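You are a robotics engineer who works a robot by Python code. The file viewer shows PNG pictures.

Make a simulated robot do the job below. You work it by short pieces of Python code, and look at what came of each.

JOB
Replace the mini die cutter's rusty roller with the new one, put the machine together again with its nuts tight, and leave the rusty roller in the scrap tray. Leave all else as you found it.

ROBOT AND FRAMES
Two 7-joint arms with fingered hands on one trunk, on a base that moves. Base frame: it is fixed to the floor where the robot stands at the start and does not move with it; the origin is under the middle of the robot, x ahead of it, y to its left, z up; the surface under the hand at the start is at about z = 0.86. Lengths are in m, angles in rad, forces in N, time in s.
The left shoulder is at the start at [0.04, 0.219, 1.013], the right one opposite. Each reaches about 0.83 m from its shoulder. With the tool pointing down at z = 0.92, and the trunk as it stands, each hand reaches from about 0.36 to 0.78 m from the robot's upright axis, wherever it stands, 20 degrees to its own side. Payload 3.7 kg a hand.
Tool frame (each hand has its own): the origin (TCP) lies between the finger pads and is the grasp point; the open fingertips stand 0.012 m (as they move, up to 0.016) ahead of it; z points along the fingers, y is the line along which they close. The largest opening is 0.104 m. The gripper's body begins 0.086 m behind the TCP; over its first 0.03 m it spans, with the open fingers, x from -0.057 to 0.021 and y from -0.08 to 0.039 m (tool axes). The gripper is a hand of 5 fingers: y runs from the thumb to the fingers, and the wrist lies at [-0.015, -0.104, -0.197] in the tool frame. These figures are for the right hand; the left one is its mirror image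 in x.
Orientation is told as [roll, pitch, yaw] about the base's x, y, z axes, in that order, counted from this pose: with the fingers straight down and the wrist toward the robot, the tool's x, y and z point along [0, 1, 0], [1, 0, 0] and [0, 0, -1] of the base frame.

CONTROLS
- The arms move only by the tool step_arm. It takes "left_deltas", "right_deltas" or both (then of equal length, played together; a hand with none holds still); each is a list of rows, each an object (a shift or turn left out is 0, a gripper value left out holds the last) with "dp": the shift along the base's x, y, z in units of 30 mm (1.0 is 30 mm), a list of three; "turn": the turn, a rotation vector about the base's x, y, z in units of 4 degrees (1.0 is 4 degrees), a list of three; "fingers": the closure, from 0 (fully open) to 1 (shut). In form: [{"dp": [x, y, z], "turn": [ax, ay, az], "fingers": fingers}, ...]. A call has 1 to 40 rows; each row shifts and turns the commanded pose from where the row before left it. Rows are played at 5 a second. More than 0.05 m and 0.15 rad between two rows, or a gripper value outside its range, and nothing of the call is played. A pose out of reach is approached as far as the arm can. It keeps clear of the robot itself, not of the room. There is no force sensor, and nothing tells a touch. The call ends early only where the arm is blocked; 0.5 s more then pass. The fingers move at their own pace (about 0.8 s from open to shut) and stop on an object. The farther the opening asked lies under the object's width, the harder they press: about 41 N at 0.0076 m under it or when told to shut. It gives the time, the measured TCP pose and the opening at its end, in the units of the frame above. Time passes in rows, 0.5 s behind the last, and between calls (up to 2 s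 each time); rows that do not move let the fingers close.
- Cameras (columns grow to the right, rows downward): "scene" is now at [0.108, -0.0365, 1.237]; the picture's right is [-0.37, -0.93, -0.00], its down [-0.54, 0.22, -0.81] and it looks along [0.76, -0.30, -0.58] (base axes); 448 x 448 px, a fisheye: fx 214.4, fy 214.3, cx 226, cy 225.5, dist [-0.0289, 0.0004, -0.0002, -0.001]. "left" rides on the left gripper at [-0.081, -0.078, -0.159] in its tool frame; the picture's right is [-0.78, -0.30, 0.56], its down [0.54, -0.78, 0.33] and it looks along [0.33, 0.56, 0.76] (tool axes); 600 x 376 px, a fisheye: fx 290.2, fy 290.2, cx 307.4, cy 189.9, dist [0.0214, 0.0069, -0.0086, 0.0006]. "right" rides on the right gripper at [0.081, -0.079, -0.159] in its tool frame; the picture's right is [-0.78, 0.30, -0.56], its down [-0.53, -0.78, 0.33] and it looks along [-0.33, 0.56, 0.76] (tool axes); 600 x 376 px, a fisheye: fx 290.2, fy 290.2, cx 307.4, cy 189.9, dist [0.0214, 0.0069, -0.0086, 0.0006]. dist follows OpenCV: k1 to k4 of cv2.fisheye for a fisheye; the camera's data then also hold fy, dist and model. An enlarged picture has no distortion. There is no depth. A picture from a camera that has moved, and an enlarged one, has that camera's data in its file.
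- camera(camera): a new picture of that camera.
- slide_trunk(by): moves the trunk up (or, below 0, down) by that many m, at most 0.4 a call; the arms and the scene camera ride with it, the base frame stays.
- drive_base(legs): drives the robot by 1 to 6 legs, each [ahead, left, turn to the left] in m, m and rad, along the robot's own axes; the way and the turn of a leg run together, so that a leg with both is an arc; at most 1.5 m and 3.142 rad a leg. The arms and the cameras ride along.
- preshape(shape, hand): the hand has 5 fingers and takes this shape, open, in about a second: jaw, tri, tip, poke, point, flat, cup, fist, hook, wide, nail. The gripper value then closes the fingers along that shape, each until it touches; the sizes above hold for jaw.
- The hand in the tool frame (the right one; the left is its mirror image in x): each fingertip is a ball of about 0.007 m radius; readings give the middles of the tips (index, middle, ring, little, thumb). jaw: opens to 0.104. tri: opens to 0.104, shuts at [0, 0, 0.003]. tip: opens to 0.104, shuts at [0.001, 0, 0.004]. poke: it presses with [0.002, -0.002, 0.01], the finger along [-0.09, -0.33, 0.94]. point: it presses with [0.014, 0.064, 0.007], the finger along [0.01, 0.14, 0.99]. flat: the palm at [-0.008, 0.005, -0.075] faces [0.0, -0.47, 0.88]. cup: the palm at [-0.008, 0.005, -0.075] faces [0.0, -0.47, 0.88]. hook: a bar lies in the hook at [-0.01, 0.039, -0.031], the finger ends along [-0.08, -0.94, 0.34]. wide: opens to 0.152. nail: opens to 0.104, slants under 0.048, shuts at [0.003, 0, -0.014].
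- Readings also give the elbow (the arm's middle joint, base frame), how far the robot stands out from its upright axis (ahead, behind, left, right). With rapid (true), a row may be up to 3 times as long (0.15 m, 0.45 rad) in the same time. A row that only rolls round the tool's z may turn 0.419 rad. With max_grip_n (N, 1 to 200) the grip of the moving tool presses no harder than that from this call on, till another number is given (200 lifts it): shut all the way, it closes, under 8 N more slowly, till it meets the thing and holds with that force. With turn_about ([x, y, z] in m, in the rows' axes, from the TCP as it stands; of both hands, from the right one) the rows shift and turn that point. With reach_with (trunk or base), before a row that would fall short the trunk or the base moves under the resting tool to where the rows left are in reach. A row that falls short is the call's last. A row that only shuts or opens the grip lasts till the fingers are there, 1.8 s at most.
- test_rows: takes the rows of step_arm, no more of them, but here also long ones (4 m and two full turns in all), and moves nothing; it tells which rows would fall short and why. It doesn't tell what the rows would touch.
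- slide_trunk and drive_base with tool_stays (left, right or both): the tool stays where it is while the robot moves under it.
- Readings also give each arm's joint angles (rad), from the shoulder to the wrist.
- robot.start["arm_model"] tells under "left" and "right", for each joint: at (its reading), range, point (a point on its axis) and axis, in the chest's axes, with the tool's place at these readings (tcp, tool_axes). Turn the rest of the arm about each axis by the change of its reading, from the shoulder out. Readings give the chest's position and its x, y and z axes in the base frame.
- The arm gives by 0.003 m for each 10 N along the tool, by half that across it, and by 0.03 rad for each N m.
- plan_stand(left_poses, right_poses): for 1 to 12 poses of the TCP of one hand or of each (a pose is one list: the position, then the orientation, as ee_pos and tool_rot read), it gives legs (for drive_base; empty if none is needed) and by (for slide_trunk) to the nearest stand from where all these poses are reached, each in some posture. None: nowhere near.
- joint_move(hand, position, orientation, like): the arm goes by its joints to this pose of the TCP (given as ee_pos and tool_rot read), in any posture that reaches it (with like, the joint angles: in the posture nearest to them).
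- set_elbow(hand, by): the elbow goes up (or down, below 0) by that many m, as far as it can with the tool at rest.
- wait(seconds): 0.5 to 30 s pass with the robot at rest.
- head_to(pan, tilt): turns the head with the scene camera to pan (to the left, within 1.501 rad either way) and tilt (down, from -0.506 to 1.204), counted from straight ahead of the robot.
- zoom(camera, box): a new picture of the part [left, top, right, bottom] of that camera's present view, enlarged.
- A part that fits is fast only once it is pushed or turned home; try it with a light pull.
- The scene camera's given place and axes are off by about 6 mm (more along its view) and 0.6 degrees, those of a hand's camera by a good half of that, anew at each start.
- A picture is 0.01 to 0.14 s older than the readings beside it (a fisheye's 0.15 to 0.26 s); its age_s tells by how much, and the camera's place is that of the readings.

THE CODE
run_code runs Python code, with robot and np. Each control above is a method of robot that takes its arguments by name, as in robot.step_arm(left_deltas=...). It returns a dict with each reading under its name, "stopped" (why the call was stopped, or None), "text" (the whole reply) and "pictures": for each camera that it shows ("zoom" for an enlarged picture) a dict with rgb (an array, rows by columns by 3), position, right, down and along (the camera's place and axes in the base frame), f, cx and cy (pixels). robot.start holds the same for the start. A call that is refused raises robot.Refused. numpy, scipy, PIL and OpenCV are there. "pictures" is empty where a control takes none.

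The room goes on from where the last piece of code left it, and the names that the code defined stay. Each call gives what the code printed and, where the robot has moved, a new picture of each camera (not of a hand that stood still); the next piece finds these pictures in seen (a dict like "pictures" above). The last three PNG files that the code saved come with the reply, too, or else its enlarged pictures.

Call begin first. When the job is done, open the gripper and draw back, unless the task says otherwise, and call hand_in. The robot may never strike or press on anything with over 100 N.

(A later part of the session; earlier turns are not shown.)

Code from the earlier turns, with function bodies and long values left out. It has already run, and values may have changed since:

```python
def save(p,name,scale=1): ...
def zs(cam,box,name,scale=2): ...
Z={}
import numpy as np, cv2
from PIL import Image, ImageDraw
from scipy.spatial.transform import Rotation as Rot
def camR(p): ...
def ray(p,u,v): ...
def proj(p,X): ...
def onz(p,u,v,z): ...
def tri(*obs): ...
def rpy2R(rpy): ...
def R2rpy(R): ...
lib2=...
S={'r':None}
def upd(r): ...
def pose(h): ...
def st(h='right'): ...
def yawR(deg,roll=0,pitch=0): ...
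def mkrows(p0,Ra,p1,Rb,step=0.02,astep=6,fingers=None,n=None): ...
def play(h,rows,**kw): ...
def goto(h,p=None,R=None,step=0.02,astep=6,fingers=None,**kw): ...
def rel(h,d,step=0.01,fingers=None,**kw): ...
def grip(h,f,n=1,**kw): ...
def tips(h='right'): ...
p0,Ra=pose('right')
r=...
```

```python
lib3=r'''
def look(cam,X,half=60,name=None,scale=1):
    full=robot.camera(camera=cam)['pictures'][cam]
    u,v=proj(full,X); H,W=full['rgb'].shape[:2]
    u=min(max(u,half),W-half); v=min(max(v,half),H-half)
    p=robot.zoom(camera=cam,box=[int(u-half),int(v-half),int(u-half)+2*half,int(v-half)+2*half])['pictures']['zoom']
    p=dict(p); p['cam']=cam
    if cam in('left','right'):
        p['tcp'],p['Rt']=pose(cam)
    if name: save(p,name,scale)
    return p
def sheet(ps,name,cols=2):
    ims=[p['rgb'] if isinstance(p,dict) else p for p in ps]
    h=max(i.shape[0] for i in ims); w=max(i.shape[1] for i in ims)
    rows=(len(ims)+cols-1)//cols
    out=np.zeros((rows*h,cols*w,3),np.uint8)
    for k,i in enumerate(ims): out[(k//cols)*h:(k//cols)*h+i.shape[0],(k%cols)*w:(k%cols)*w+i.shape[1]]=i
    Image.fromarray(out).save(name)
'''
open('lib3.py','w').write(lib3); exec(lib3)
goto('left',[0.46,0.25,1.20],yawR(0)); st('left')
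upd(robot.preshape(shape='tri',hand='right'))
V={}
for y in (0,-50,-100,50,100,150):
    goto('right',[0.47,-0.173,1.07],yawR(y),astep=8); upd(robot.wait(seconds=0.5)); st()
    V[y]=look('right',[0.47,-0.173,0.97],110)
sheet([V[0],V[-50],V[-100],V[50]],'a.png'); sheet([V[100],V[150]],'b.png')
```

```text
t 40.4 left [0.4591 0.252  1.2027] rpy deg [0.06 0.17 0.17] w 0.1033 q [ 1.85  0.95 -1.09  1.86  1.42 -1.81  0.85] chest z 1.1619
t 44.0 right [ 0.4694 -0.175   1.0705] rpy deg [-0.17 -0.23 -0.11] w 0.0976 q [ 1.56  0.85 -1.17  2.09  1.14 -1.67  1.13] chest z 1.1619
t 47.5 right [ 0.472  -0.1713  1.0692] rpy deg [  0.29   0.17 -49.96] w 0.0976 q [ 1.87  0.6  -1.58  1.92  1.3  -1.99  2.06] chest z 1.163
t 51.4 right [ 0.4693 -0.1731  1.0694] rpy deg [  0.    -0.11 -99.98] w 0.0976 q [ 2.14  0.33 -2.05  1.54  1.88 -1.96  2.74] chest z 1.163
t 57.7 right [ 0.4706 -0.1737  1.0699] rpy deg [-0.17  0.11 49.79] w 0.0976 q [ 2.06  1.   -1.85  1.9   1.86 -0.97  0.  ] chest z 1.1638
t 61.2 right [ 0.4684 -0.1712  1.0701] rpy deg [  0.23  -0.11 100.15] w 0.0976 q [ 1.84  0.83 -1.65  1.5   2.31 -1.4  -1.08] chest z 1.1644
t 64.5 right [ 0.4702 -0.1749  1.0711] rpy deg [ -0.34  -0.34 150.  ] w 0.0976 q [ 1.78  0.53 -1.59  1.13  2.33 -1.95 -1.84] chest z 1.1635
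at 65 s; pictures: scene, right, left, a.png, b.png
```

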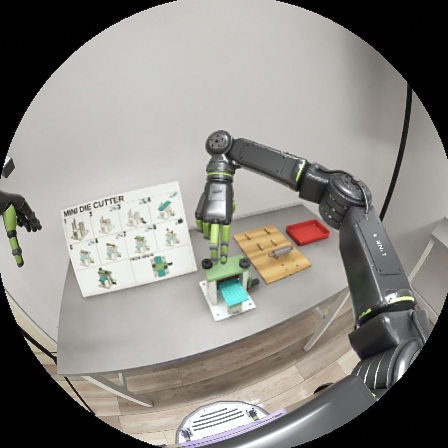

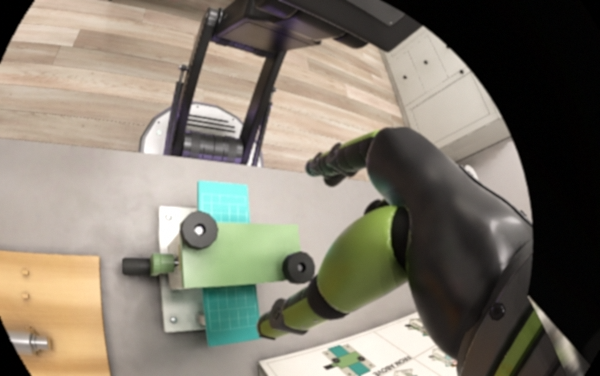

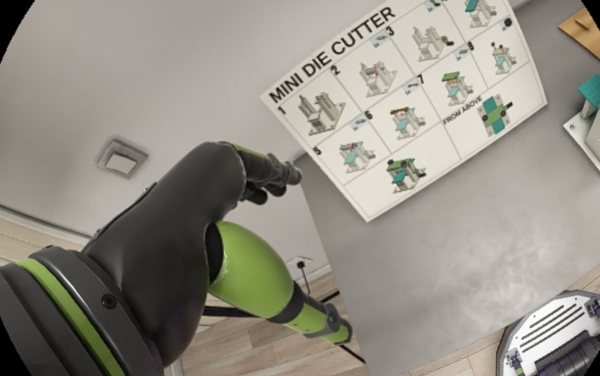

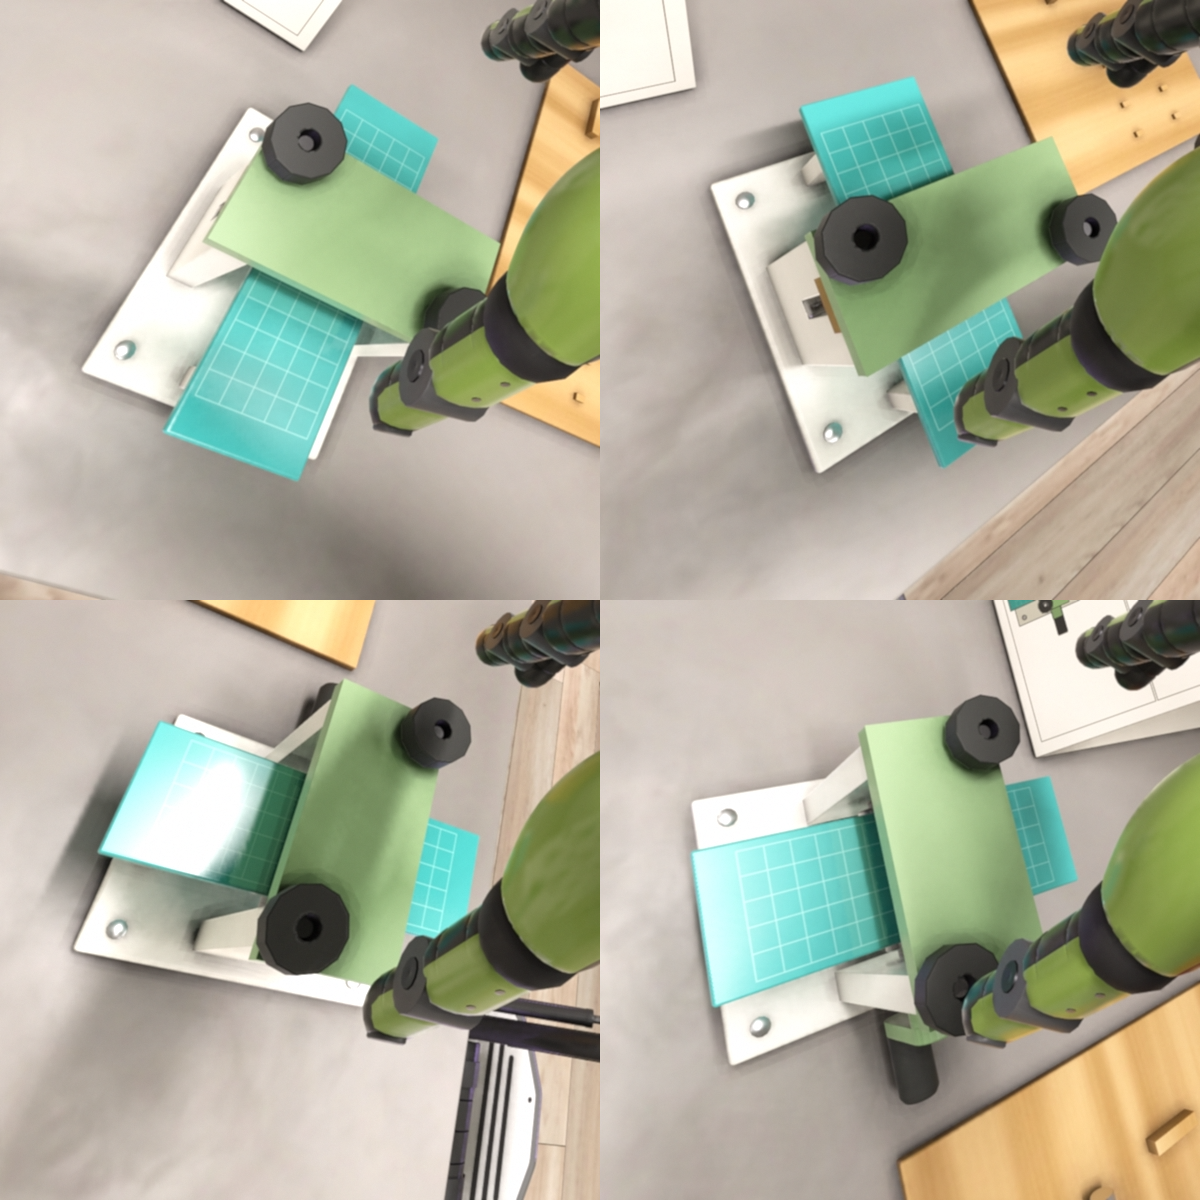

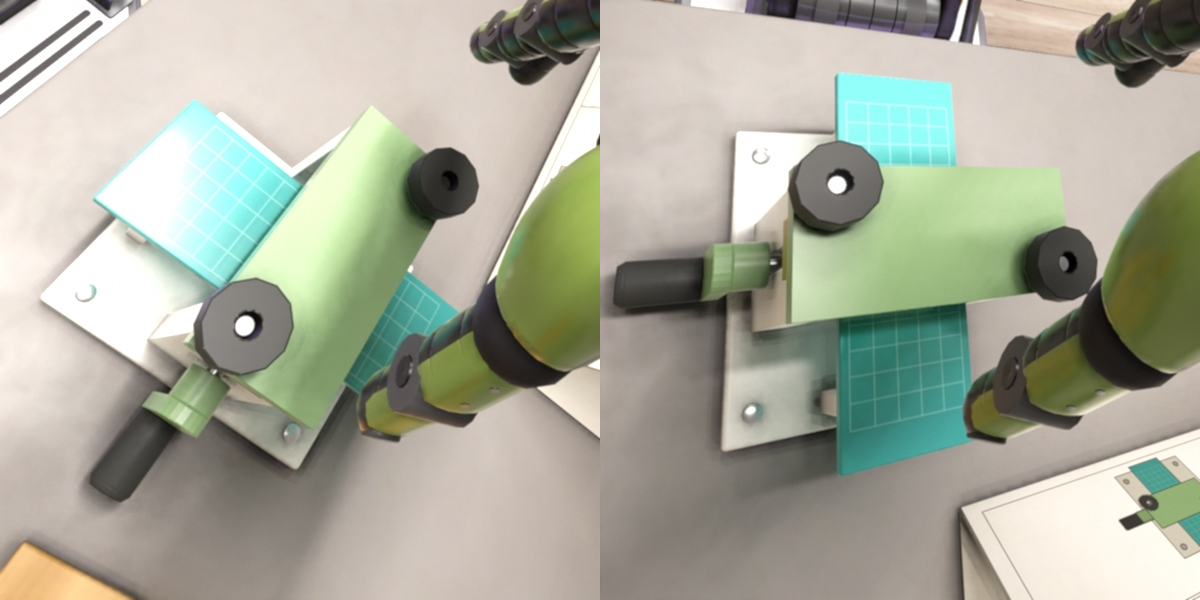

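```python
from scipy.optimize import least_squares
obs={
0:dict(A=(309,140),tNL=(207,238),tFR=(500,243),bNL=(83,371),mNL=(165,432),mNR=(299,479),mFL=(351,85),mFR=(438,138),sNL=(124,349),bFL=(250,108)),
-50:dict(A=(266,236),B=(491,228),tNL=(262,375),tFR=(453,138),bFL=(111,187),bNL=(218,472),mFL=(201,105),mFR=(314,78),mNL=(345,465),sFL=(144,200),sNL=(233,432)),
-100:dict(A=(308,328),B=(442,130),tFR=(345,80),mFL=(100,251),mFR=(162,122),bFL=(74,348),sFL=(117,329),mNR=(479,234)),
50:dict(A=(387,129),tNL=(265,126),mNL=(93,252),mNR=(114,405),mFL=(449,177),mFR=(477,280),bNL=(92,202),bNR=(132,464),sNL=(127,217),sNR=(160,426)),
100:dict(B=(248,325),A=(450,180),tNL=(372,106),tFR=(316,428),mNR=(95,199),mNL=(195,101),bNR=(41,297),bFR=(298,468),sNR=(86,292),sFR=(291,431)),
150:dict(B=(240,183),A=(468,261),tNL=(459,169),tFR=(192,322),mNR=(237,74),mNL=(350,83),mFR=(241,474),bNR=(136,132),bFR=(123,449),sNR=(161,155),sFR=(152,412))}
names=sorted({n for o in obs.values() for n in o})
def corr(p,c):
    q=dict(p); R=camR(p); q['position']=np.array(p['position'])+R@c[:3]; R2=R@Rot.from_rotvec(c[3:6]).as_matrix()
    q['right'],q['down'],q['along']=R2.T; return q
X0=np.array([tri(*[(V[k],*o[n]) for k,o in obs.items() if n in o])[0] for n in names])
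def res(x,ret=False):
    c=x[:6]; X=x[6:].reshape(-1,3); out=[]
    for k,o in obs.items():
        q=corr(V[k],c)
        e=[proj(q,X[names.index(n)])-uv for n,uv in o.items()]
        if ret: print(k,np.mean(e,0).round(1),np.abs(e).max().round(1))
        out+=list(np.ravel(e))
    out+=list(c[:3]/0.003)+list(c[3:]/0.006)
    return np.array(out)
x0=np.r_[np.zeros(6),X0.ravel()]; print(np.std(res(x0,True)))
sol=least_squares(res,x0,x_scale=0.001); print(np.std(res(sol.x,True))); print(sol.x[:6])
cov=np.linalg.inv(sol.jac.T@sol.jac); print('sd',np.sqrt(np.diag(cov))[:9])
for n,a,b in zip(names,X0,sol.x[6:].reshape(-1,3)): print(n,a,b)
CC={'right':sol.x[:6].copy()}
for k in V: print(k, V[k]['Rt'].T@(V[k]['position']-V[k]['tcp']), V[k]['Rt'].T@V[k]['along'])
```

```text
0 [0.4 8. ] 13.0
-50 [-0.2  4.5] 10.6
-100 [0.8 7.7] 12.2
50 [2.4 5.2] 10.0
100 [2.6 4.6] 10.5
150 [3.9 6.5] 12.6
4.007114915798852
0 [-0.9  2.4] 3.5
-50 [-0.7 -2. ] 3.9
-100 [0.9 0.1] 1.9
50 [ 0.5 -0.1] 1.9
100 [ 0.8 -0.8] 1.7
150 [-0.4  0.6] 2.1
1.299779164762075
[ 0.0031  0.0026 -0.0026 -0.0004 -0.0114 -0.0078]
sd [0.0027 0.0013 0.0028 0.0035 0.0037 0.0045 0.0005 0.001  0.0065]
A [ 0.4861 -0.1323  1.0045] [ 0.4859 -0.1323  1.0021]
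B [ 0.4508 -0.2261  1.0036] [ 0.4512 -0.2265  1.0011]
bFL [ 0.5482 -0.1165  0.8638] [ 0.5472 -0.1139  0.8525]
bFR [ 0.5409 -0.2417  0.8665] [ 0.5471 -0.2437  0.8589]
bNL [ 0.3938 -0.1145  0.864 ] [ 0.3888 -0.1158  0.8555]
bNR [ 0.3892 -0.2405  0.8626] [ 0.3901 -0.2451  0.8536]
mFL [ 0.5572 -0.1491  0.9373] [ 0.557  -0.1488  0.9307]
mFR [ 0.5554 -0.2074  0.9381] [ 0.5567 -0.208   0.9322]
mNL [ 0.3824 -0.1492  0.9379] [ 0.3804 -0.1508  0.9327]
mNR [ 0.3824 -0.208   0.9371] [ 0.3812 -0.2105  0.9313]
sFL [ 0.5349 -0.1302  0.8591] [ 0.5332 -0.1265  0.8501]
sFR [ 0.528  -0.2297  0.8638] [ 0.5338 -0.2315  0.8558]
sNL [ 0.4075 -0.1256  0.8679] [ 0.4031 -0.1271  0.8593]
sNR [ 0.4025 -0.2287  0.8655] [ 0.4037 -0.2328  0.8566]
tFR [ 0.4963 -0.2368  0.989 ] [ 0.4969 -0.238   0.986 ]
tNL [ 0.4415 -0.1192  0.9877] [ 0.4407 -0.1199  0.9845]
0 [ 0.082  -0.0755 -0.1587] [-0.3346  0.5552  0.7614]
-50 [ 0.0809 -0.079  -0.1588] [-0.3346  0.5557  0.761 ]
-100 [ 0.0817 -0.0787 -0.1587] [-0.3337  0.5564  0.7609]
50 [ 0.0809 -0.0786 -0.1583] [-0.3326  0.5554  0.7621]
100 [ 0.0811 -0.0796 -0.1586] [-0.3345  0.5535  0.7627]
150 [ 0.0796 -0.0781 -0.158 ] [-0.3323  0.5552  0.7625]
at 65 s; pictures: none, as the robot has not moved
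```

```python
for i in range(3):
    r=upd(robot.wait(seconds=0.5)); p=robot.camera(camera='right'); 
    print(r['time_s'],r['right_ee_pos'],r['right_tool_rot'],p['pictures']['right']['position'],p.get('right_ee_pos'))
print(p.keys())
def settle(t=1.0): return upd(robot.wait(seconds=t))
for key,P,y in (('a',[0.47,-0.173,1.07],60),('b',[0.41,-0.20,1.03],20),('c',[0.53,-0.27,1.10],0),('d',[0.40,-0.27,1.16],0)):
    if key=='b': goto('right',[0.41,-0.20,1.07],yawR(y),astep=8)
    if key=='c': goto('right',[0.41,-0.20,1.10])
    goto('right',P,yawR(y),astep=8); settle(); st()
    V[key]=look('right',[0.47,-0.173,0.96],100)
    print(V[key]['Rt'].T@(V[key]['position']-V[key]['tcp']))
sheet([V[k] for k in 'abcd'],'a.png')
```

```text
67.9 [0.4701, -0.1749, 1.0711] [-0.006, -0.006, 2.618] [ 0.4984 -0.2842  1.2281] None
69.0 [0.4701, -0.1749, 1.0711] [-0.006, -0.006, 2.618] [ 0.4984 -0.2842  1.2281] None
70.0 [0.4701, -0.1749, 1.0712] [-0.006, -0.006, 2.618] [ 0.4984 -0.2842  1.2281] None
dict_keys(['stopped', 'text', 'taken', 'pictures'])
t 74.5 right [ 0.4696 -0.173   1.0689] rpy deg [ 0.29  0.29 60.22] w 0.0976 q [ 2.02  0.97 -1.82  1.82  2.   -1.02 -0.27] chest z 1.1626
[ 0.0806 -0.0769 -0.1595]
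t 79.4 right [ 0.4112 -0.2013  1.0297] rpy deg [ 0.06  0.06 20.17] w 0.0976 q [ 2.2   1.15 -2.02  2.3   1.36 -1.05  0.88] chest z 1.162
[ 0.0827 -0.0792 -0.1582]
t 85.1 right [ 0.5309 -0.2706  1.0978] rpy deg [-0.11 -0.06  0.23] w 0.0976 q [ 2.22  0.98 -1.98  1.8   1.48 -1.17  0.83] chest z 1.164
[ 0.081  -0.0784 -0.1618]
t 89.3 right [ 0.3988 -0.2707  1.1639] rpy deg [ 0.17  0.   -0.23] w 0.0976 q [ 2.52  1.19 -1.9   2.14  1.64 -1.47  0.94] chest z 1.1619
[ 0.0821 -0.0786 -0.1573]
at 90 s; pictures: scene, right, a.png
```

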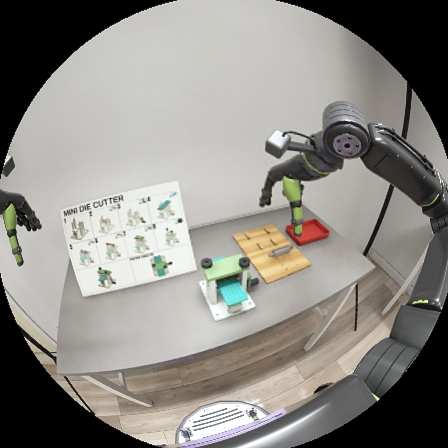

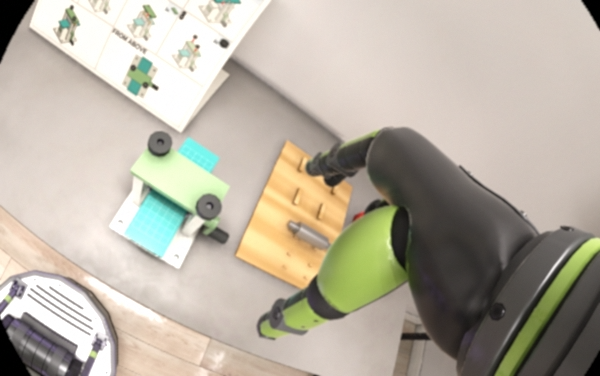

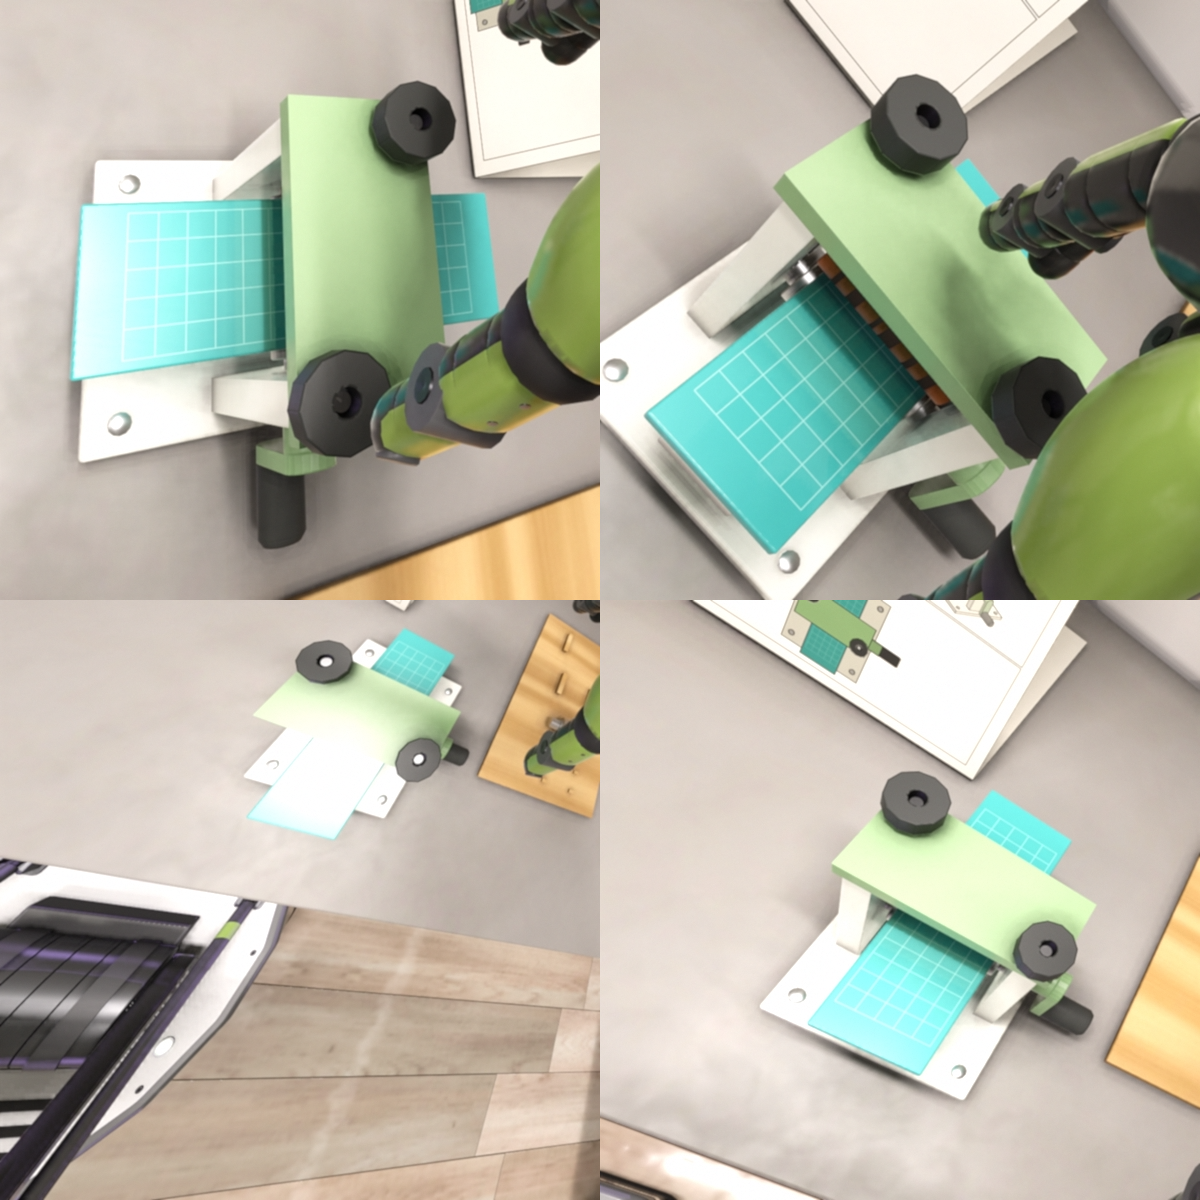

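```python
obs['a']=dict(A=(419,118),B=(345,401),tNL=(288,95),mNL=(82,205),mNR=(72,379),mFL=(485,194),bNL=(95,160),bNR=(80,461),sNL=(129,184),sNR=(119,423))
obs['b']=dict(A=(327,115),B=(455,401),tNL=(186,173),tFR=(507,358),mNL=(46,412),mNR=(171,550),mFL=(367,158),sNL=(15,370),sNR=(189,561))
obs['c']=dict(A=(323,60),B=(418,159),tNL=(254,115),tFR=(461,113),mNL=(247,217),mNR=(335,238),mFL=(405,29),mFR=(454,51),bNL=(245,176),bNR=(385,217),bFL=(366,39),bFR=(462,87),sNL=(273,165),sNR=(382,200),sFL=(370,53),sFR=(448,92))
obs['d']=dict(A=(316,198),B=(447,349),tNL=(232,262),tFR=(496,305),mNL=(209,422),mNR=(319,473),mFL=(392,190),mFR=(471,241),bNL=(161,405),bNR=(363,499),sNL=(197,395),sNR=(359,471))
V['s']=Z['r0a']; obs['s']=dict(A=(283,174),B=(456,377),tNL=(160,245),tFR=(531,349),bNL=(122,472),sNR=(381,568),mNL=(143,460),mNR=(301,537),mFL=(425,236),mFR=(521,305),bFR=(537,410),sFR=(511,411))
keys=list(obs)
def res2(x,ret=False,sp=0.0007,sr=0.002):
    c=x[:6]; D=x[6:6+6*len(keys)].reshape(-1,6); X=x[6+6*len(keys):].reshape(-1,3); out=[]
    for k,d in zip(keys,D):
        o=obs[k]; q=corr(V[k],c+d)
        e=[proj(q,X[names.index(n)])-uv for n,uv in o.items()]
        if ret: print(k,np.std(e).round(2),np.abs(e).max().round(1),d[:3]*1000,d[3:]*1000)
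        out+=list(np.ravel(e)/0.8)+list(d[:3]/sp)+list(d[3:]/sr)
    out+=list(c[:3]/0.003)+list(c[3:]/0.006)
    return np.array(out)
x0=np.r_[np.zeros(6+6*len(keys)),X0.ravel()]
sol=least_squares(res2,x0,x_scale=0.001); res2(sol.x,True); print(sol.x[:6])
cov=np.linalg.inv(sol.jac.T@sol.jac); sd=np.sqrt(np.diag(cov)); print('sd',sd[:6],sd[6+6*len(keys):][:3])
PT=dict(zip(names,sol.x[6+6*len(keys):].reshape(-1,3)))
for n in names: print(n,PT[n])
CC={'right':sol.x[:6].copy()}
```

```text
0 0.69 1.4 [-0.4793  0.8713 -0.2659] [-1.6651 -1.4209 -0.2096]
-50 0.9 1.9 [-0.2126 -0.3341 -0.4791] [ 1.567  -0.9329  0.2649]
-100 0.74 1.6 [ 0.5955 -0.1248 -0.4004] [-1.39   -0.751   0.5277]
50 0.4 0.9 [ 0.1642 -0.1161 -0.6582] [ 0.3542 -1.2179 -1.3862]
100 0.61 1.3 [-0.0843 -0.1879  0.4393] [0.2097 0.4083 0.6681]
150 0.46 1.1 [-0.3422  0.1992  0.2592] [-0.6282  0.3285  0.5251]
a 0.53 1.4 [-0.3592  0.1573  0.4768] [-0.1975 -0.5657  1.6974]
b 1.28 3.0 [0.4122 0.1107 0.7291] [ 0.4458  1.6453 -0.5247]
c 1.01 4.5 [-0.4954  0.5148  1.0513] [-1.8016 -0.1407  0.7307]
d 0.65 1.5 [ 0.693  -0.7062 -0.3362] [ 0.7563 -0.2008 -2.2062]
s 0.92 1.9 [ 0.33   -0.3142 -0.6881] [1.5625 2.6264 0.3052]
[ 0.0041  0.0013  0.0023 -0.0071 -0.002   0.0035]
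sd [0.0017 0.0011 0.0023 0.0021 0.0017 0.0026] [0.0004 0.0004 0.0031]
A [ 0.4856 -0.134   1.0097]
B [ 0.4514 -0.2237  1.0099]
bFL [ 0.5442 -0.1177  0.8679]
bFR [ 0.5429 -0.2407  0.8713]
bNL [ 0.3932 -0.1173  0.8696]
bNR [ 0.393  -0.2401  0.8702]
mFL [ 0.5534 -0.1511  0.9422]
mFR [ 0.5523 -0.2077  0.9434]
mNL [ 0.3844 -0.1503  0.9434]
mNR [ 0.3843 -0.207   0.9425]
sFL [ 0.5311 -0.1291  0.8702]
sFR [ 0.5297 -0.2292  0.8726]
sNL [ 0.4067 -0.1286  0.8718]
sNR [ 0.4061 -0.2286  0.8735]
tFR [ 0.4945 -0.2355  0.9945]
tNL [ 0.4427 -0.1219  0.9926]
at 90 s; pictures: none, as the robot has not moved
```

```python
lib4=r'''
CMD={}
def sync(h):
    CMD[h]=list(pose(h))
def play(h,rows,**kw):
    r=None
    for i in range(0,len(rows),40):
        ch=rows[i:i+40]
        r=upd(robot.step_arm(**{h+'_deltas':ch},**kw))
        for row in ch:
            CMD[h][0]=CMD[h][0]+np.array(row.get('dp',[0,0,0]))*0.03
            CMD[h][1]=Rot.from_rotvec(np.radians(np.array(row.get('turn',[0,0,0]),float)*4)).as_matrix()@CMD[h][1]
        if r.get('stopped'):
            print(r['text']); raise RuntimeError('stopped: '+str(r['stopped']))
    return r
def goto(h,p=None,R=None,step=0.02,astep=6,fingers=None,**kw):
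    p0,Ra=CMD[h]
    if p is None: p=p0
    if R is None: R=Ra
    return play(h,mkrows(p0,Ra,p,R,step,astep,fingers),**kw)
def test(h,*poses):
    p0,Ra=CMD[h]; rows=[]
    for p,R in poses:
        rows+=mkrows(p0,Ra,p,R,0.06,15); p0=np.array(p,float); Ra=R
    t=robot.test_rows(**{h+'_deltas':rows}); print(len(rows),t['text'].split('\n')[0]); return t
def err(h='right'):
    p,R=pose(h); return (p-CMD[h][0])*1000, np.degrees(Rot.from_matrix(R@CMD[h][1].T).as_rotvec())
def st(h='right'):
    r=S['r']; e=err(h); print('t',r['time_s'],h,np.array(r[h+'_ee_pos']),'rpy',np.degrees(r[h+'_tool_rot']).round(1),'err mm',e[0].round(1),'deg',e[1].round(1),'w',r[h+'_gripper_width'],'q',np.array(r[h+'_joint angles']).round(2))
'''
open('lib4.py','w').write(lib4); exec(lib4)
sync('right'); sync('left')
def Rax(ax,deg): return Rot.from_rotvec(np.radians(deg)*np.array(ax,float)).as_matrix()
T1=([0.43,-0.20,1.06],Rax([0,1,0],-40)@yawR(35))
T2=([0.49,-0.25,1.05],Rax([1,0,0],45)@yawR(125))
T3=([0.45,-0.11,1.07],Rax([1,0,0],-35)@yawR(-55))
for T in (T1,T2,T3):
    test('right',T)
    p,R=T; print(np.array(p)+R@[0.081,-0.079,-0.159], np.array(p)+R@[-0.015,-0.104,-0.197], R@[-0.33,0.56,0.76])
```

```text
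4 right hand would fall short: row 3, 4 (row 3: joint 4 at its end (1 is at the shoulder); short by 0.014 m and 0.105 rad; the last pose is in reach with the trunk moved by -0.1 m; with reach_with the robot looks for a place from which the rows are in reach)
[ 0.2426 -0.179   1.1103] [ 0.2447 -0.2719  1.1617] [ 0.9849  0.0509 -0.1657]
9 every row is in reach
[ 0.469  -0.441   1.0838] [ 0.5619 -0.4435  1.1351] [-0.0509  0.9956 -0.0792]
5 every row is in reach
[0.471  0.0723 1.1365] [0.3781 0.0657 1.1874] [ 0.0509 -0.9667 -0.2509]
at 93 s; pictures: scene
```

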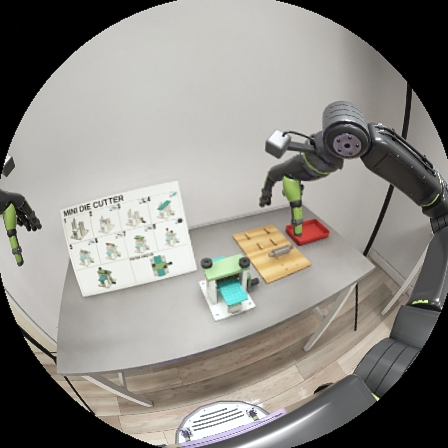

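```python
T2=([0.49,-0.28,1.02],Rax([1,0,0],35)@yawR(125))
goto('right',[0.49,-0.28,1.10],T2[1],astep=8); goto('right',*T2); settle(); st()
V['e']=look('right',[0.468,-0.20,0.95],90)
goto('right',[0.49,-0.28,1.10]); goto('right',[0.47,-0.20,1.10],yawR(35),astep=8)
T1=([0.45,-0.20,1.055],Rax([0,1,0],-22)@yawR(35)); goto('right',*T1); settle(); st()
V['f']=look('right',[0.468,-0.18,0.95],90)
goto('right',[0.47,-0.18,1.10],yawR(0),astep=8)
T3=([0.45,-0.10,1.055],Rax([1,0,0],-28)@yawR(-55)); goto('right',[0.45,-0.10,1.10],T3[1],astep=8); goto('right',*T3); settle(); st()
V['g']=look('right',[0.468,-0.16,0.95],90)
sheet([V[k] for k in 'efg'],'a.png')
```

```text
t 101.2 right [ 0.4898 -0.2813  1.0188] rpy [-22.3 -28.1 130.8] err mm [-0.2 -1.3 -1.2] deg [ 0.3 -0.2  0.1] w 0.0976 q [ 1.44  0.83 -1.4   0.85  2.62 -1.91 -2.08]
t 109.5 right [ 0.4499 -0.1974  1.0537] rpy [-13.2 -17.9  37.1] err mm [-0.1  2.6 -1.3] deg [-0.1 -0.1 -0. ] w 0.0976 q [ 1.89  1.28 -1.72  2.35  1.03 -0.88  0.64]
t 117.4 right [ 0.4501 -0.0985  1.053 ] rpy [-17.5 -22.7 -51.1] err mm [ 0.1  1.5 -2. ] deg [-0.4  0.3  0.3] w 0.0976 q [ 2.13 -0.02 -2.08  1.68  1.59 -2.01  2.27]
at 118 s; pictures: scene, right, a.png
```

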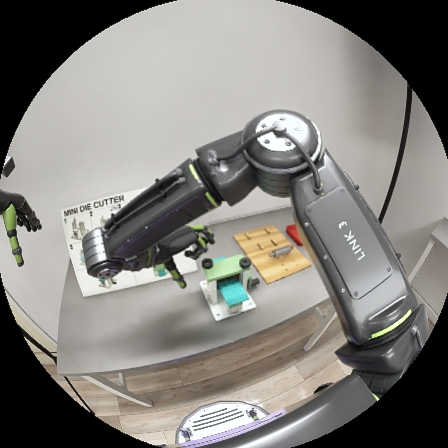

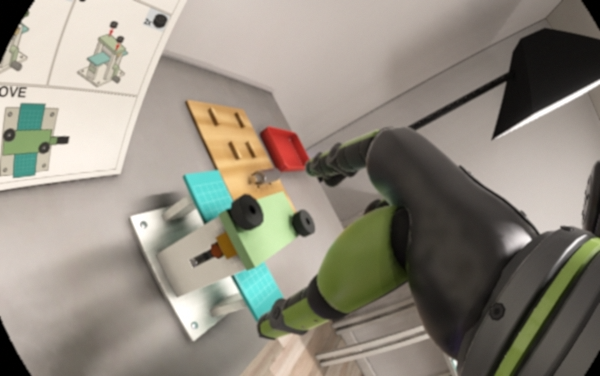

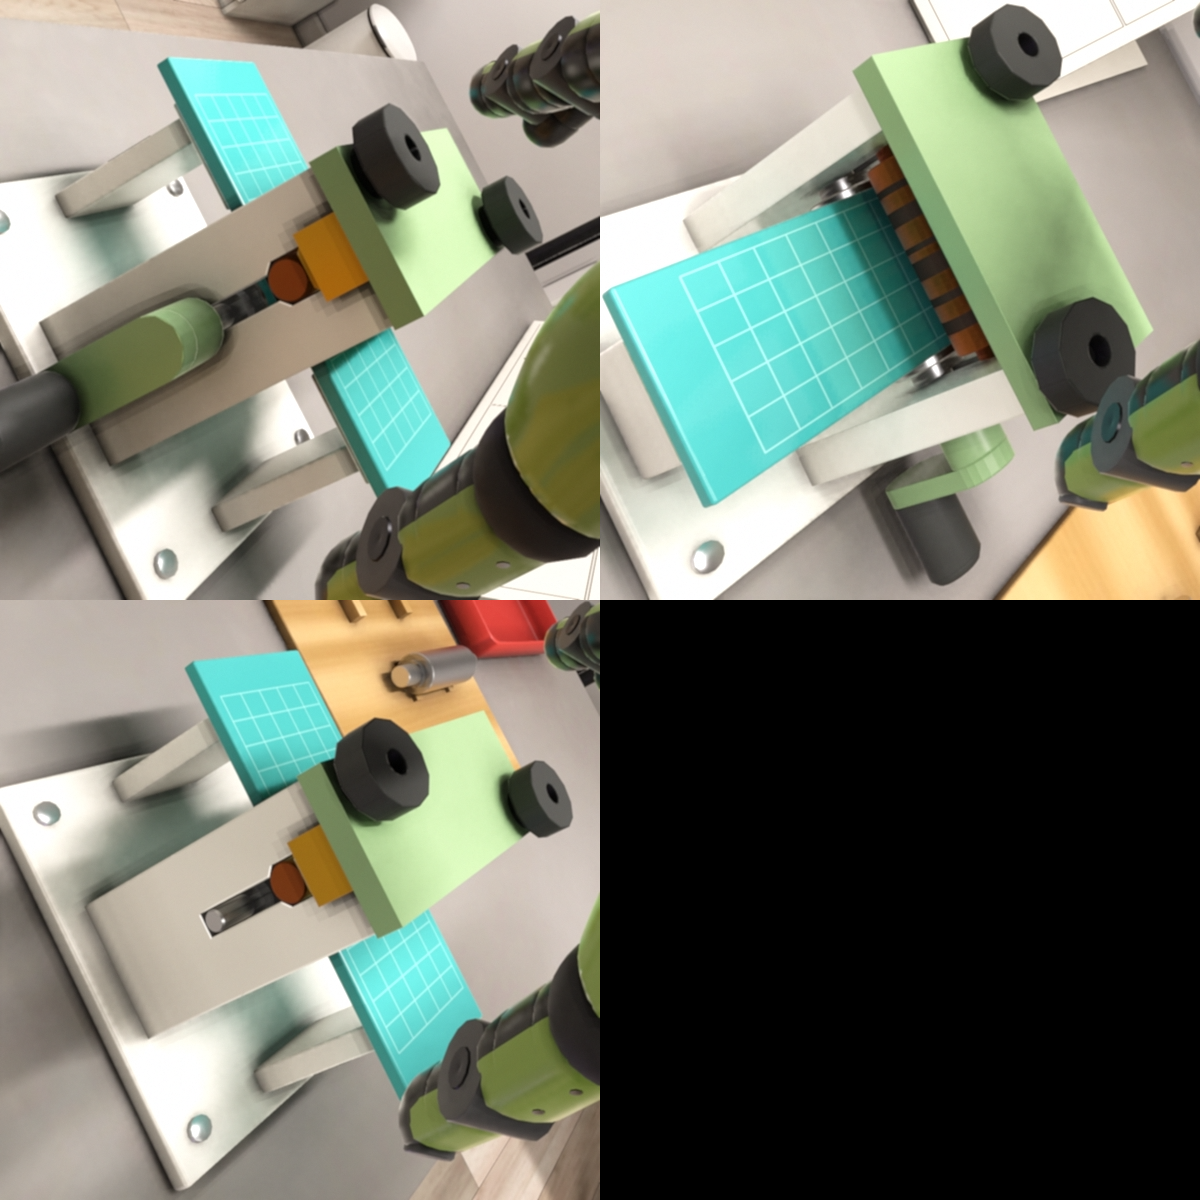

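```python
goto('right',[0.46,-0.16,1.10],yawR(0),astep=8); st()
obs['e']=dict(B=(413,147),A=(524,207),tFR=(423,312),tNL=(447,129),mNR=(167,58),mNL=(253,62),sFR=(165,563),sFL=(301,437),sNL=(175,186))
obs['f']=dict(A=(429,44),B=(500,348),tNL=(271,56),tFR=(553,328),mNL=(10,290),mNR=(115,502),sNR=(107,556))
obs['g']=dict(A=(397,162),B=(552,193),tNL=(402,326),tFR=(485,112),mFL=(194,64),mFR=(299,50),sFL=(47,213),sNL=(200,528),bNL=(186,586))
keys=list(obs)
x0=np.r_[np.zeros(6+6*len(keys)),X0.ravel()]
sol=least_squares(res2,x0,x_scale=0.001,loss='soft_l1',f_scale=2); res2(sol.x,True); print(sol.x[:6])
cov=np.linalg.inv(sol.jac.T@sol.jac); sd=np.sqrt(np.diag(cov)); print('sd',sd[:6],sd[6+6*len(keys):][:3])
PT=dict(zip(names,sol.x[6+6*len(keys):].reshape(-1,3)))
for n in names: print(n,PT[n])
CC={'right':sol.x[:6].copy()}
VC={k:corr(V[k],sol.x[:6]+sol.x[6+6*i:12+6*i]) for i,k in enumerate(keys)}
```

```text
t 123.0 right [ 0.4591 -0.1582  1.099 ] rpy [-0.3  0.2  0.2] err mm [-0.9  1.8 -1. ] deg [-0.3  0.2  0.2] w 0.0976 q [ 2.26  0.81 -1.91  2.08  1.44 -1.29  1.27]
0 0.62 1.3 [-0.4257  1.2017 -0.2585] [-1.7962 -1.6375  0.1472]
-50 1.08 3.1 [-0.1662 -0.1653 -0.2133] [ 1.1546 -0.3019  0.3349]
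-100 0.63 1.5 [ 0.6957 -0.083  -0.0665] [-0.9054  0.1589 -0.1494]
50 0.44 1.2 [ 0.0149 -0.0188 -0.7656] [ 0.469  -1.6406 -1.1624]
100 0.7 1.9 [-0.3052 -0.4388  0.3224] [0.4732 0.1684 0.3831]
150 0.42 1.2 [-0.39   -0.2852  0.2188] [-0.4762  0.0643  0.0398]
a 0.57 1.6 [-0.5226  0.1678  0.374 ] [-0.0097 -1.0241  1.8141]
b 1.33 4.1 [0.416  0.1716 0.5155] [-0.225   1.1382  0.7343]
c 1.06 4.8 [-0.3892  0.5454  0.7656] [-0.9212 -0.5707 -0.035 ]
d 0.69 1.6 [ 0.6844 -0.5437 -0.2725] [ 0.4772 -0.268  -2.0084]
s 0.96 2.3 [ 0.2893 -0.226  -0.705 ] [ 1.6492  2.8685 -0.173 ]
e 0.59 1.1 [ 0.9029  0.3568 -0.0347] [-0.5115  0.3483 -0.3527]
f 0.65 1.3 [ 0.279  -0.0015  0.8096] [-0.9035  1.6458  1.4157]
g 0.72 1.7 [-0.843  -0.3004 -0.4446] [ 0.8138 -0.795  -0.6685]
[ 0.0027  0.0022  0.0043 -0.007  -0.0023  0.0031]
sd [0.0009 0.0007 0.0013 0.0018 0.0015 0.0017] [0.0003 0.0004 0.0012]
A [ 0.4852 -0.1342  1.0072]
B [ 0.4511 -0.2237  1.0073]
bFL [ 0.5437 -0.1179  0.8656]
bFR [ 0.5427 -0.2407  0.8684]
bNL [ 0.3928 -0.1174  0.8667]
bNR [ 0.3927 -0.2403  0.8674]
mFL [ 0.5527 -0.1512  0.9398]
mFR [ 0.5519 -0.2078  0.941 ]
mNL [ 0.3839 -0.1504  0.9406]
mNR [ 0.384  -0.2072  0.9403]
sFL [ 0.5304 -0.1292  0.8694]
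sFR [ 0.5298 -0.2292  0.8695]
sNL [ 0.4062 -0.1288  0.8697]
sNR [ 0.4057 -0.2287  0.8704]
tFR [ 0.4942 -0.2356  0.9916]
tNL [ 0.4421 -0.1222  0.9906]
at 123 s; pictures: scene, right
```

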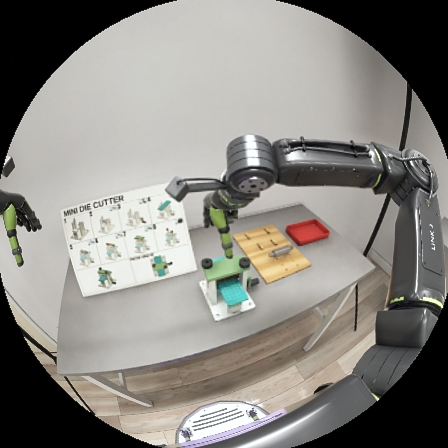

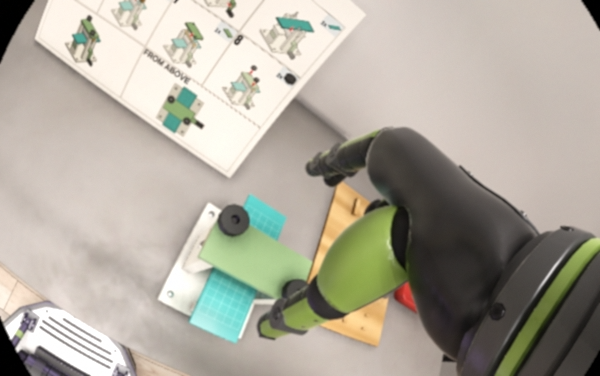

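```python
def onp(p,u,v,ax,val):
    o,d=ray(p,u,v); return o+d*(val-o[ax])/d[ax]
def ortho(p,origin,ex,ey,size,res=0.0001,name=None,grid=0.01):
    # rectified picture of the plane origin + a*ex + b*ey ; a to the right, b up
    origin=np.array(origin,float);ex=np.array(ex,float);ey=np.array(ey,float)
    W=int(size[0]/res);H=int(size[1]/res)
    a=(np.arange(W)-W/2)*res; b=-(np.arange(H)-H/2)*res
    A,B=np.meshgrid(a,b); X=origin+A[...,None]*ex+B[...,None]*ey
    c=(X-p['position'])@camR(p)
    u=p['cx']+p['f']*c[...,0]/c[...,2]; v=p['cy']+p['f']*c[...,1]/c[...,2]
    im=cv2.remap(np.ascontiguousarray(p['rgb']),u.astype(np.float32),v.astype(np.float32),cv2.INTER_CUBIC)
    if grid:
        ov=im.copy()
        for k in range(-50,51):
            x=int(round(W/2+k*grid/res)); y=int(round(H/2+k*grid/res))
            col=(255,0,0) if k==0 else (0,0,255)
            cv2.line(ov,(x,0),(x,H),col,1); cv2.line(ov,(0,y),(W,y),col,1)
        im=cv2.addWeighted(im,0.6,ov,0.4,0)
    if name: Image.fromarray(im).save(name)
    return im
i1=ortho(VC['e'],[0.4682,-0.2326,0.97],[1,0,0],[0,0,1],(0.07,0.09),0.000125)
i2=ortho(VC['g'],[0.4682,-0.1254,0.97],[-1,0,0],[0,0,1],(0.07,0.09),0.000125)
sheet([i1,i2],'a.png')
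i1=ortho(VC[150],PT['B'],[0,-1,0],[1,0,0],(0.05,0.05),0.0001,grid=0.005)
i2=ortho(VC[-50],PT['A'],[0,-1,0],[1,0,0],(0.05,0.05),0.0001,grid=0.005)
i3=ortho(VC['e'],PT['B'],[1,0,0],[0,0,1],(0.05,0.05),0.0001,grid=0.005)
i4=ortho(VC['f'],[0.4682,-0.179,0.96],[0,-1,0],[0,0,1],(0.125,0.125),0.00025,grid=0.01)
sheet([i1,i2,i3,i4],'b.png')
```

```text
at 123 s; pictures: a.png, b.png
```

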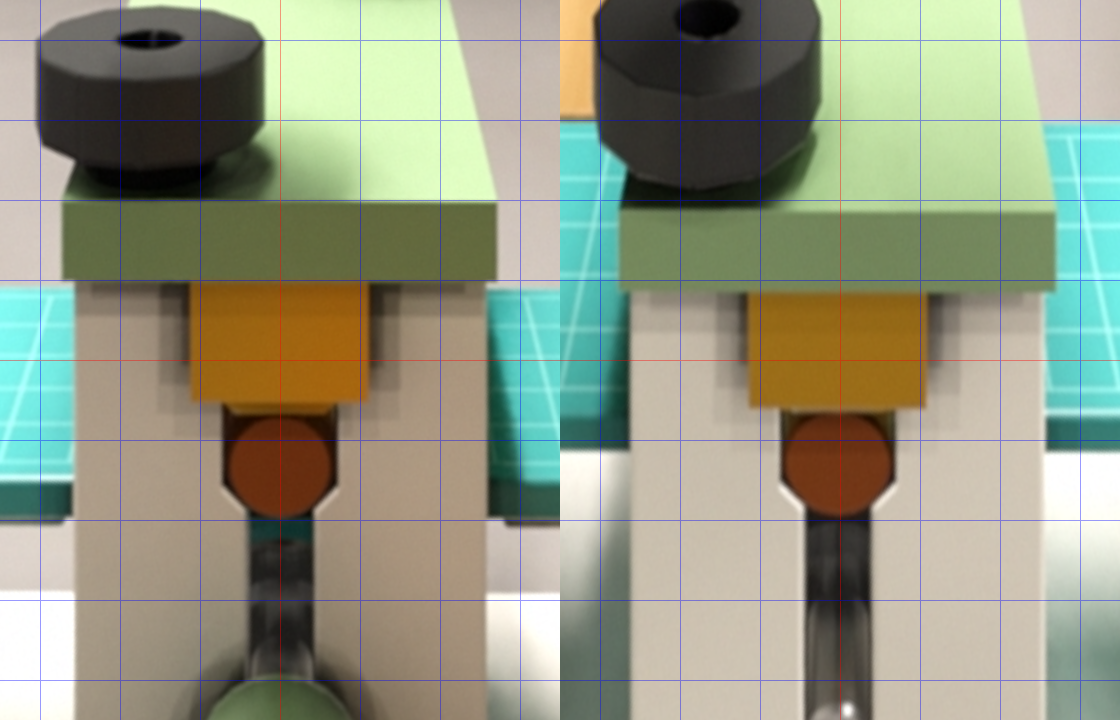

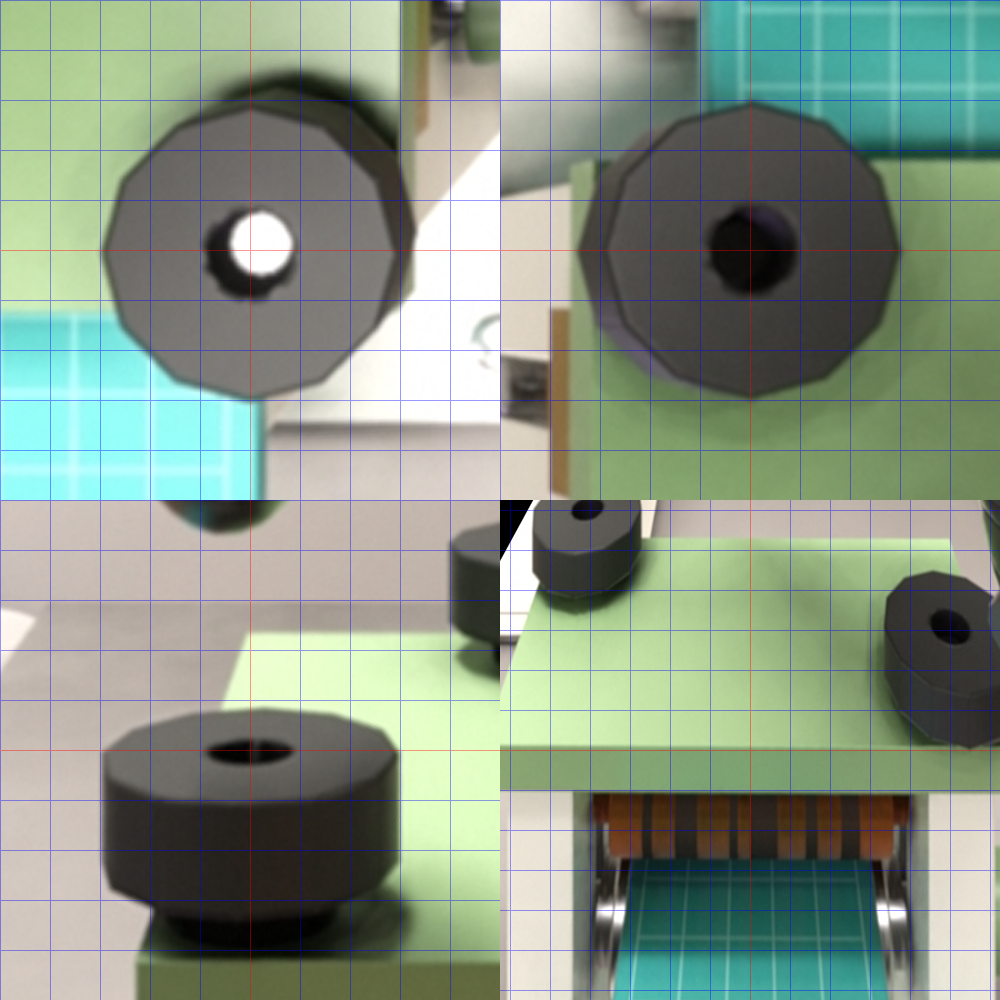

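```python
A=np.array([0.4852,-0.1342,1.0072]); B=np.array([0.4511,-0.2237,1.0073])
def L(X,half=60,name=None,scale=1,cam='right'):
    p=look(cam,X,half,name,scale)
    return corr(p,CC[cam]) if cam in CC else p
def mark(p,pts,col=(255,0,0),r=4):
    im=np.ascontiguousarray(p['rgb']).copy() if isinstance(p,dict) else p
    for X in pts:
        u,v=proj(p,X); cv2.drawMarker(im,(int(round(u)),int(round(v))),col,cv2.MARKER_CROSS,2*r+1,1)
    return im
goto('right',[B[0],B[1],1.05],yawR(-75),astep=8,fingers=0.45); settle(); st()
goto('right',[B[0],B[1],1.0045],step=0.008); settle(); st(); print(tips())
p=L(B,55); Image.fromarray(mark(p,[B,A,PT['tFR']]+list(tips()))).save('a.png')
look('scene',B,38,'b.png',1.5)
```

```text
t 128.7 right [ 0.4492 -0.2216  1.0487] rpy [ -0.2   0.  -74.8] err mm [-1.9  2.1 -1.3] deg [-0.   0.2  0.2] w 0.0568 q [ 2.21  0.56 -2.09  1.9   1.63 -1.79  2.45]
t 131.2 right [ 0.4495 -0.223   1.0021] rpy [ -0.2  -0.1 -74.8] err mm [-1.6  0.7 -2.4] deg [-0.2  0.1  0.2] w 0.0568 q [ 2.12  0.56 -2.12  1.94  1.55 -1.74  2.52]
[[ 0.4675 -0.2557  0.9976]
 [ 0.4514 -0.2601  0.9983]
 [ 0.4245 -0.2227  1.0575]
 [ 0.4125 -0.2249  1.0627]
 [ 0.4403 -0.1883  0.9989]]
at 131 s; pictures: scene, right, a.png, b.png
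```

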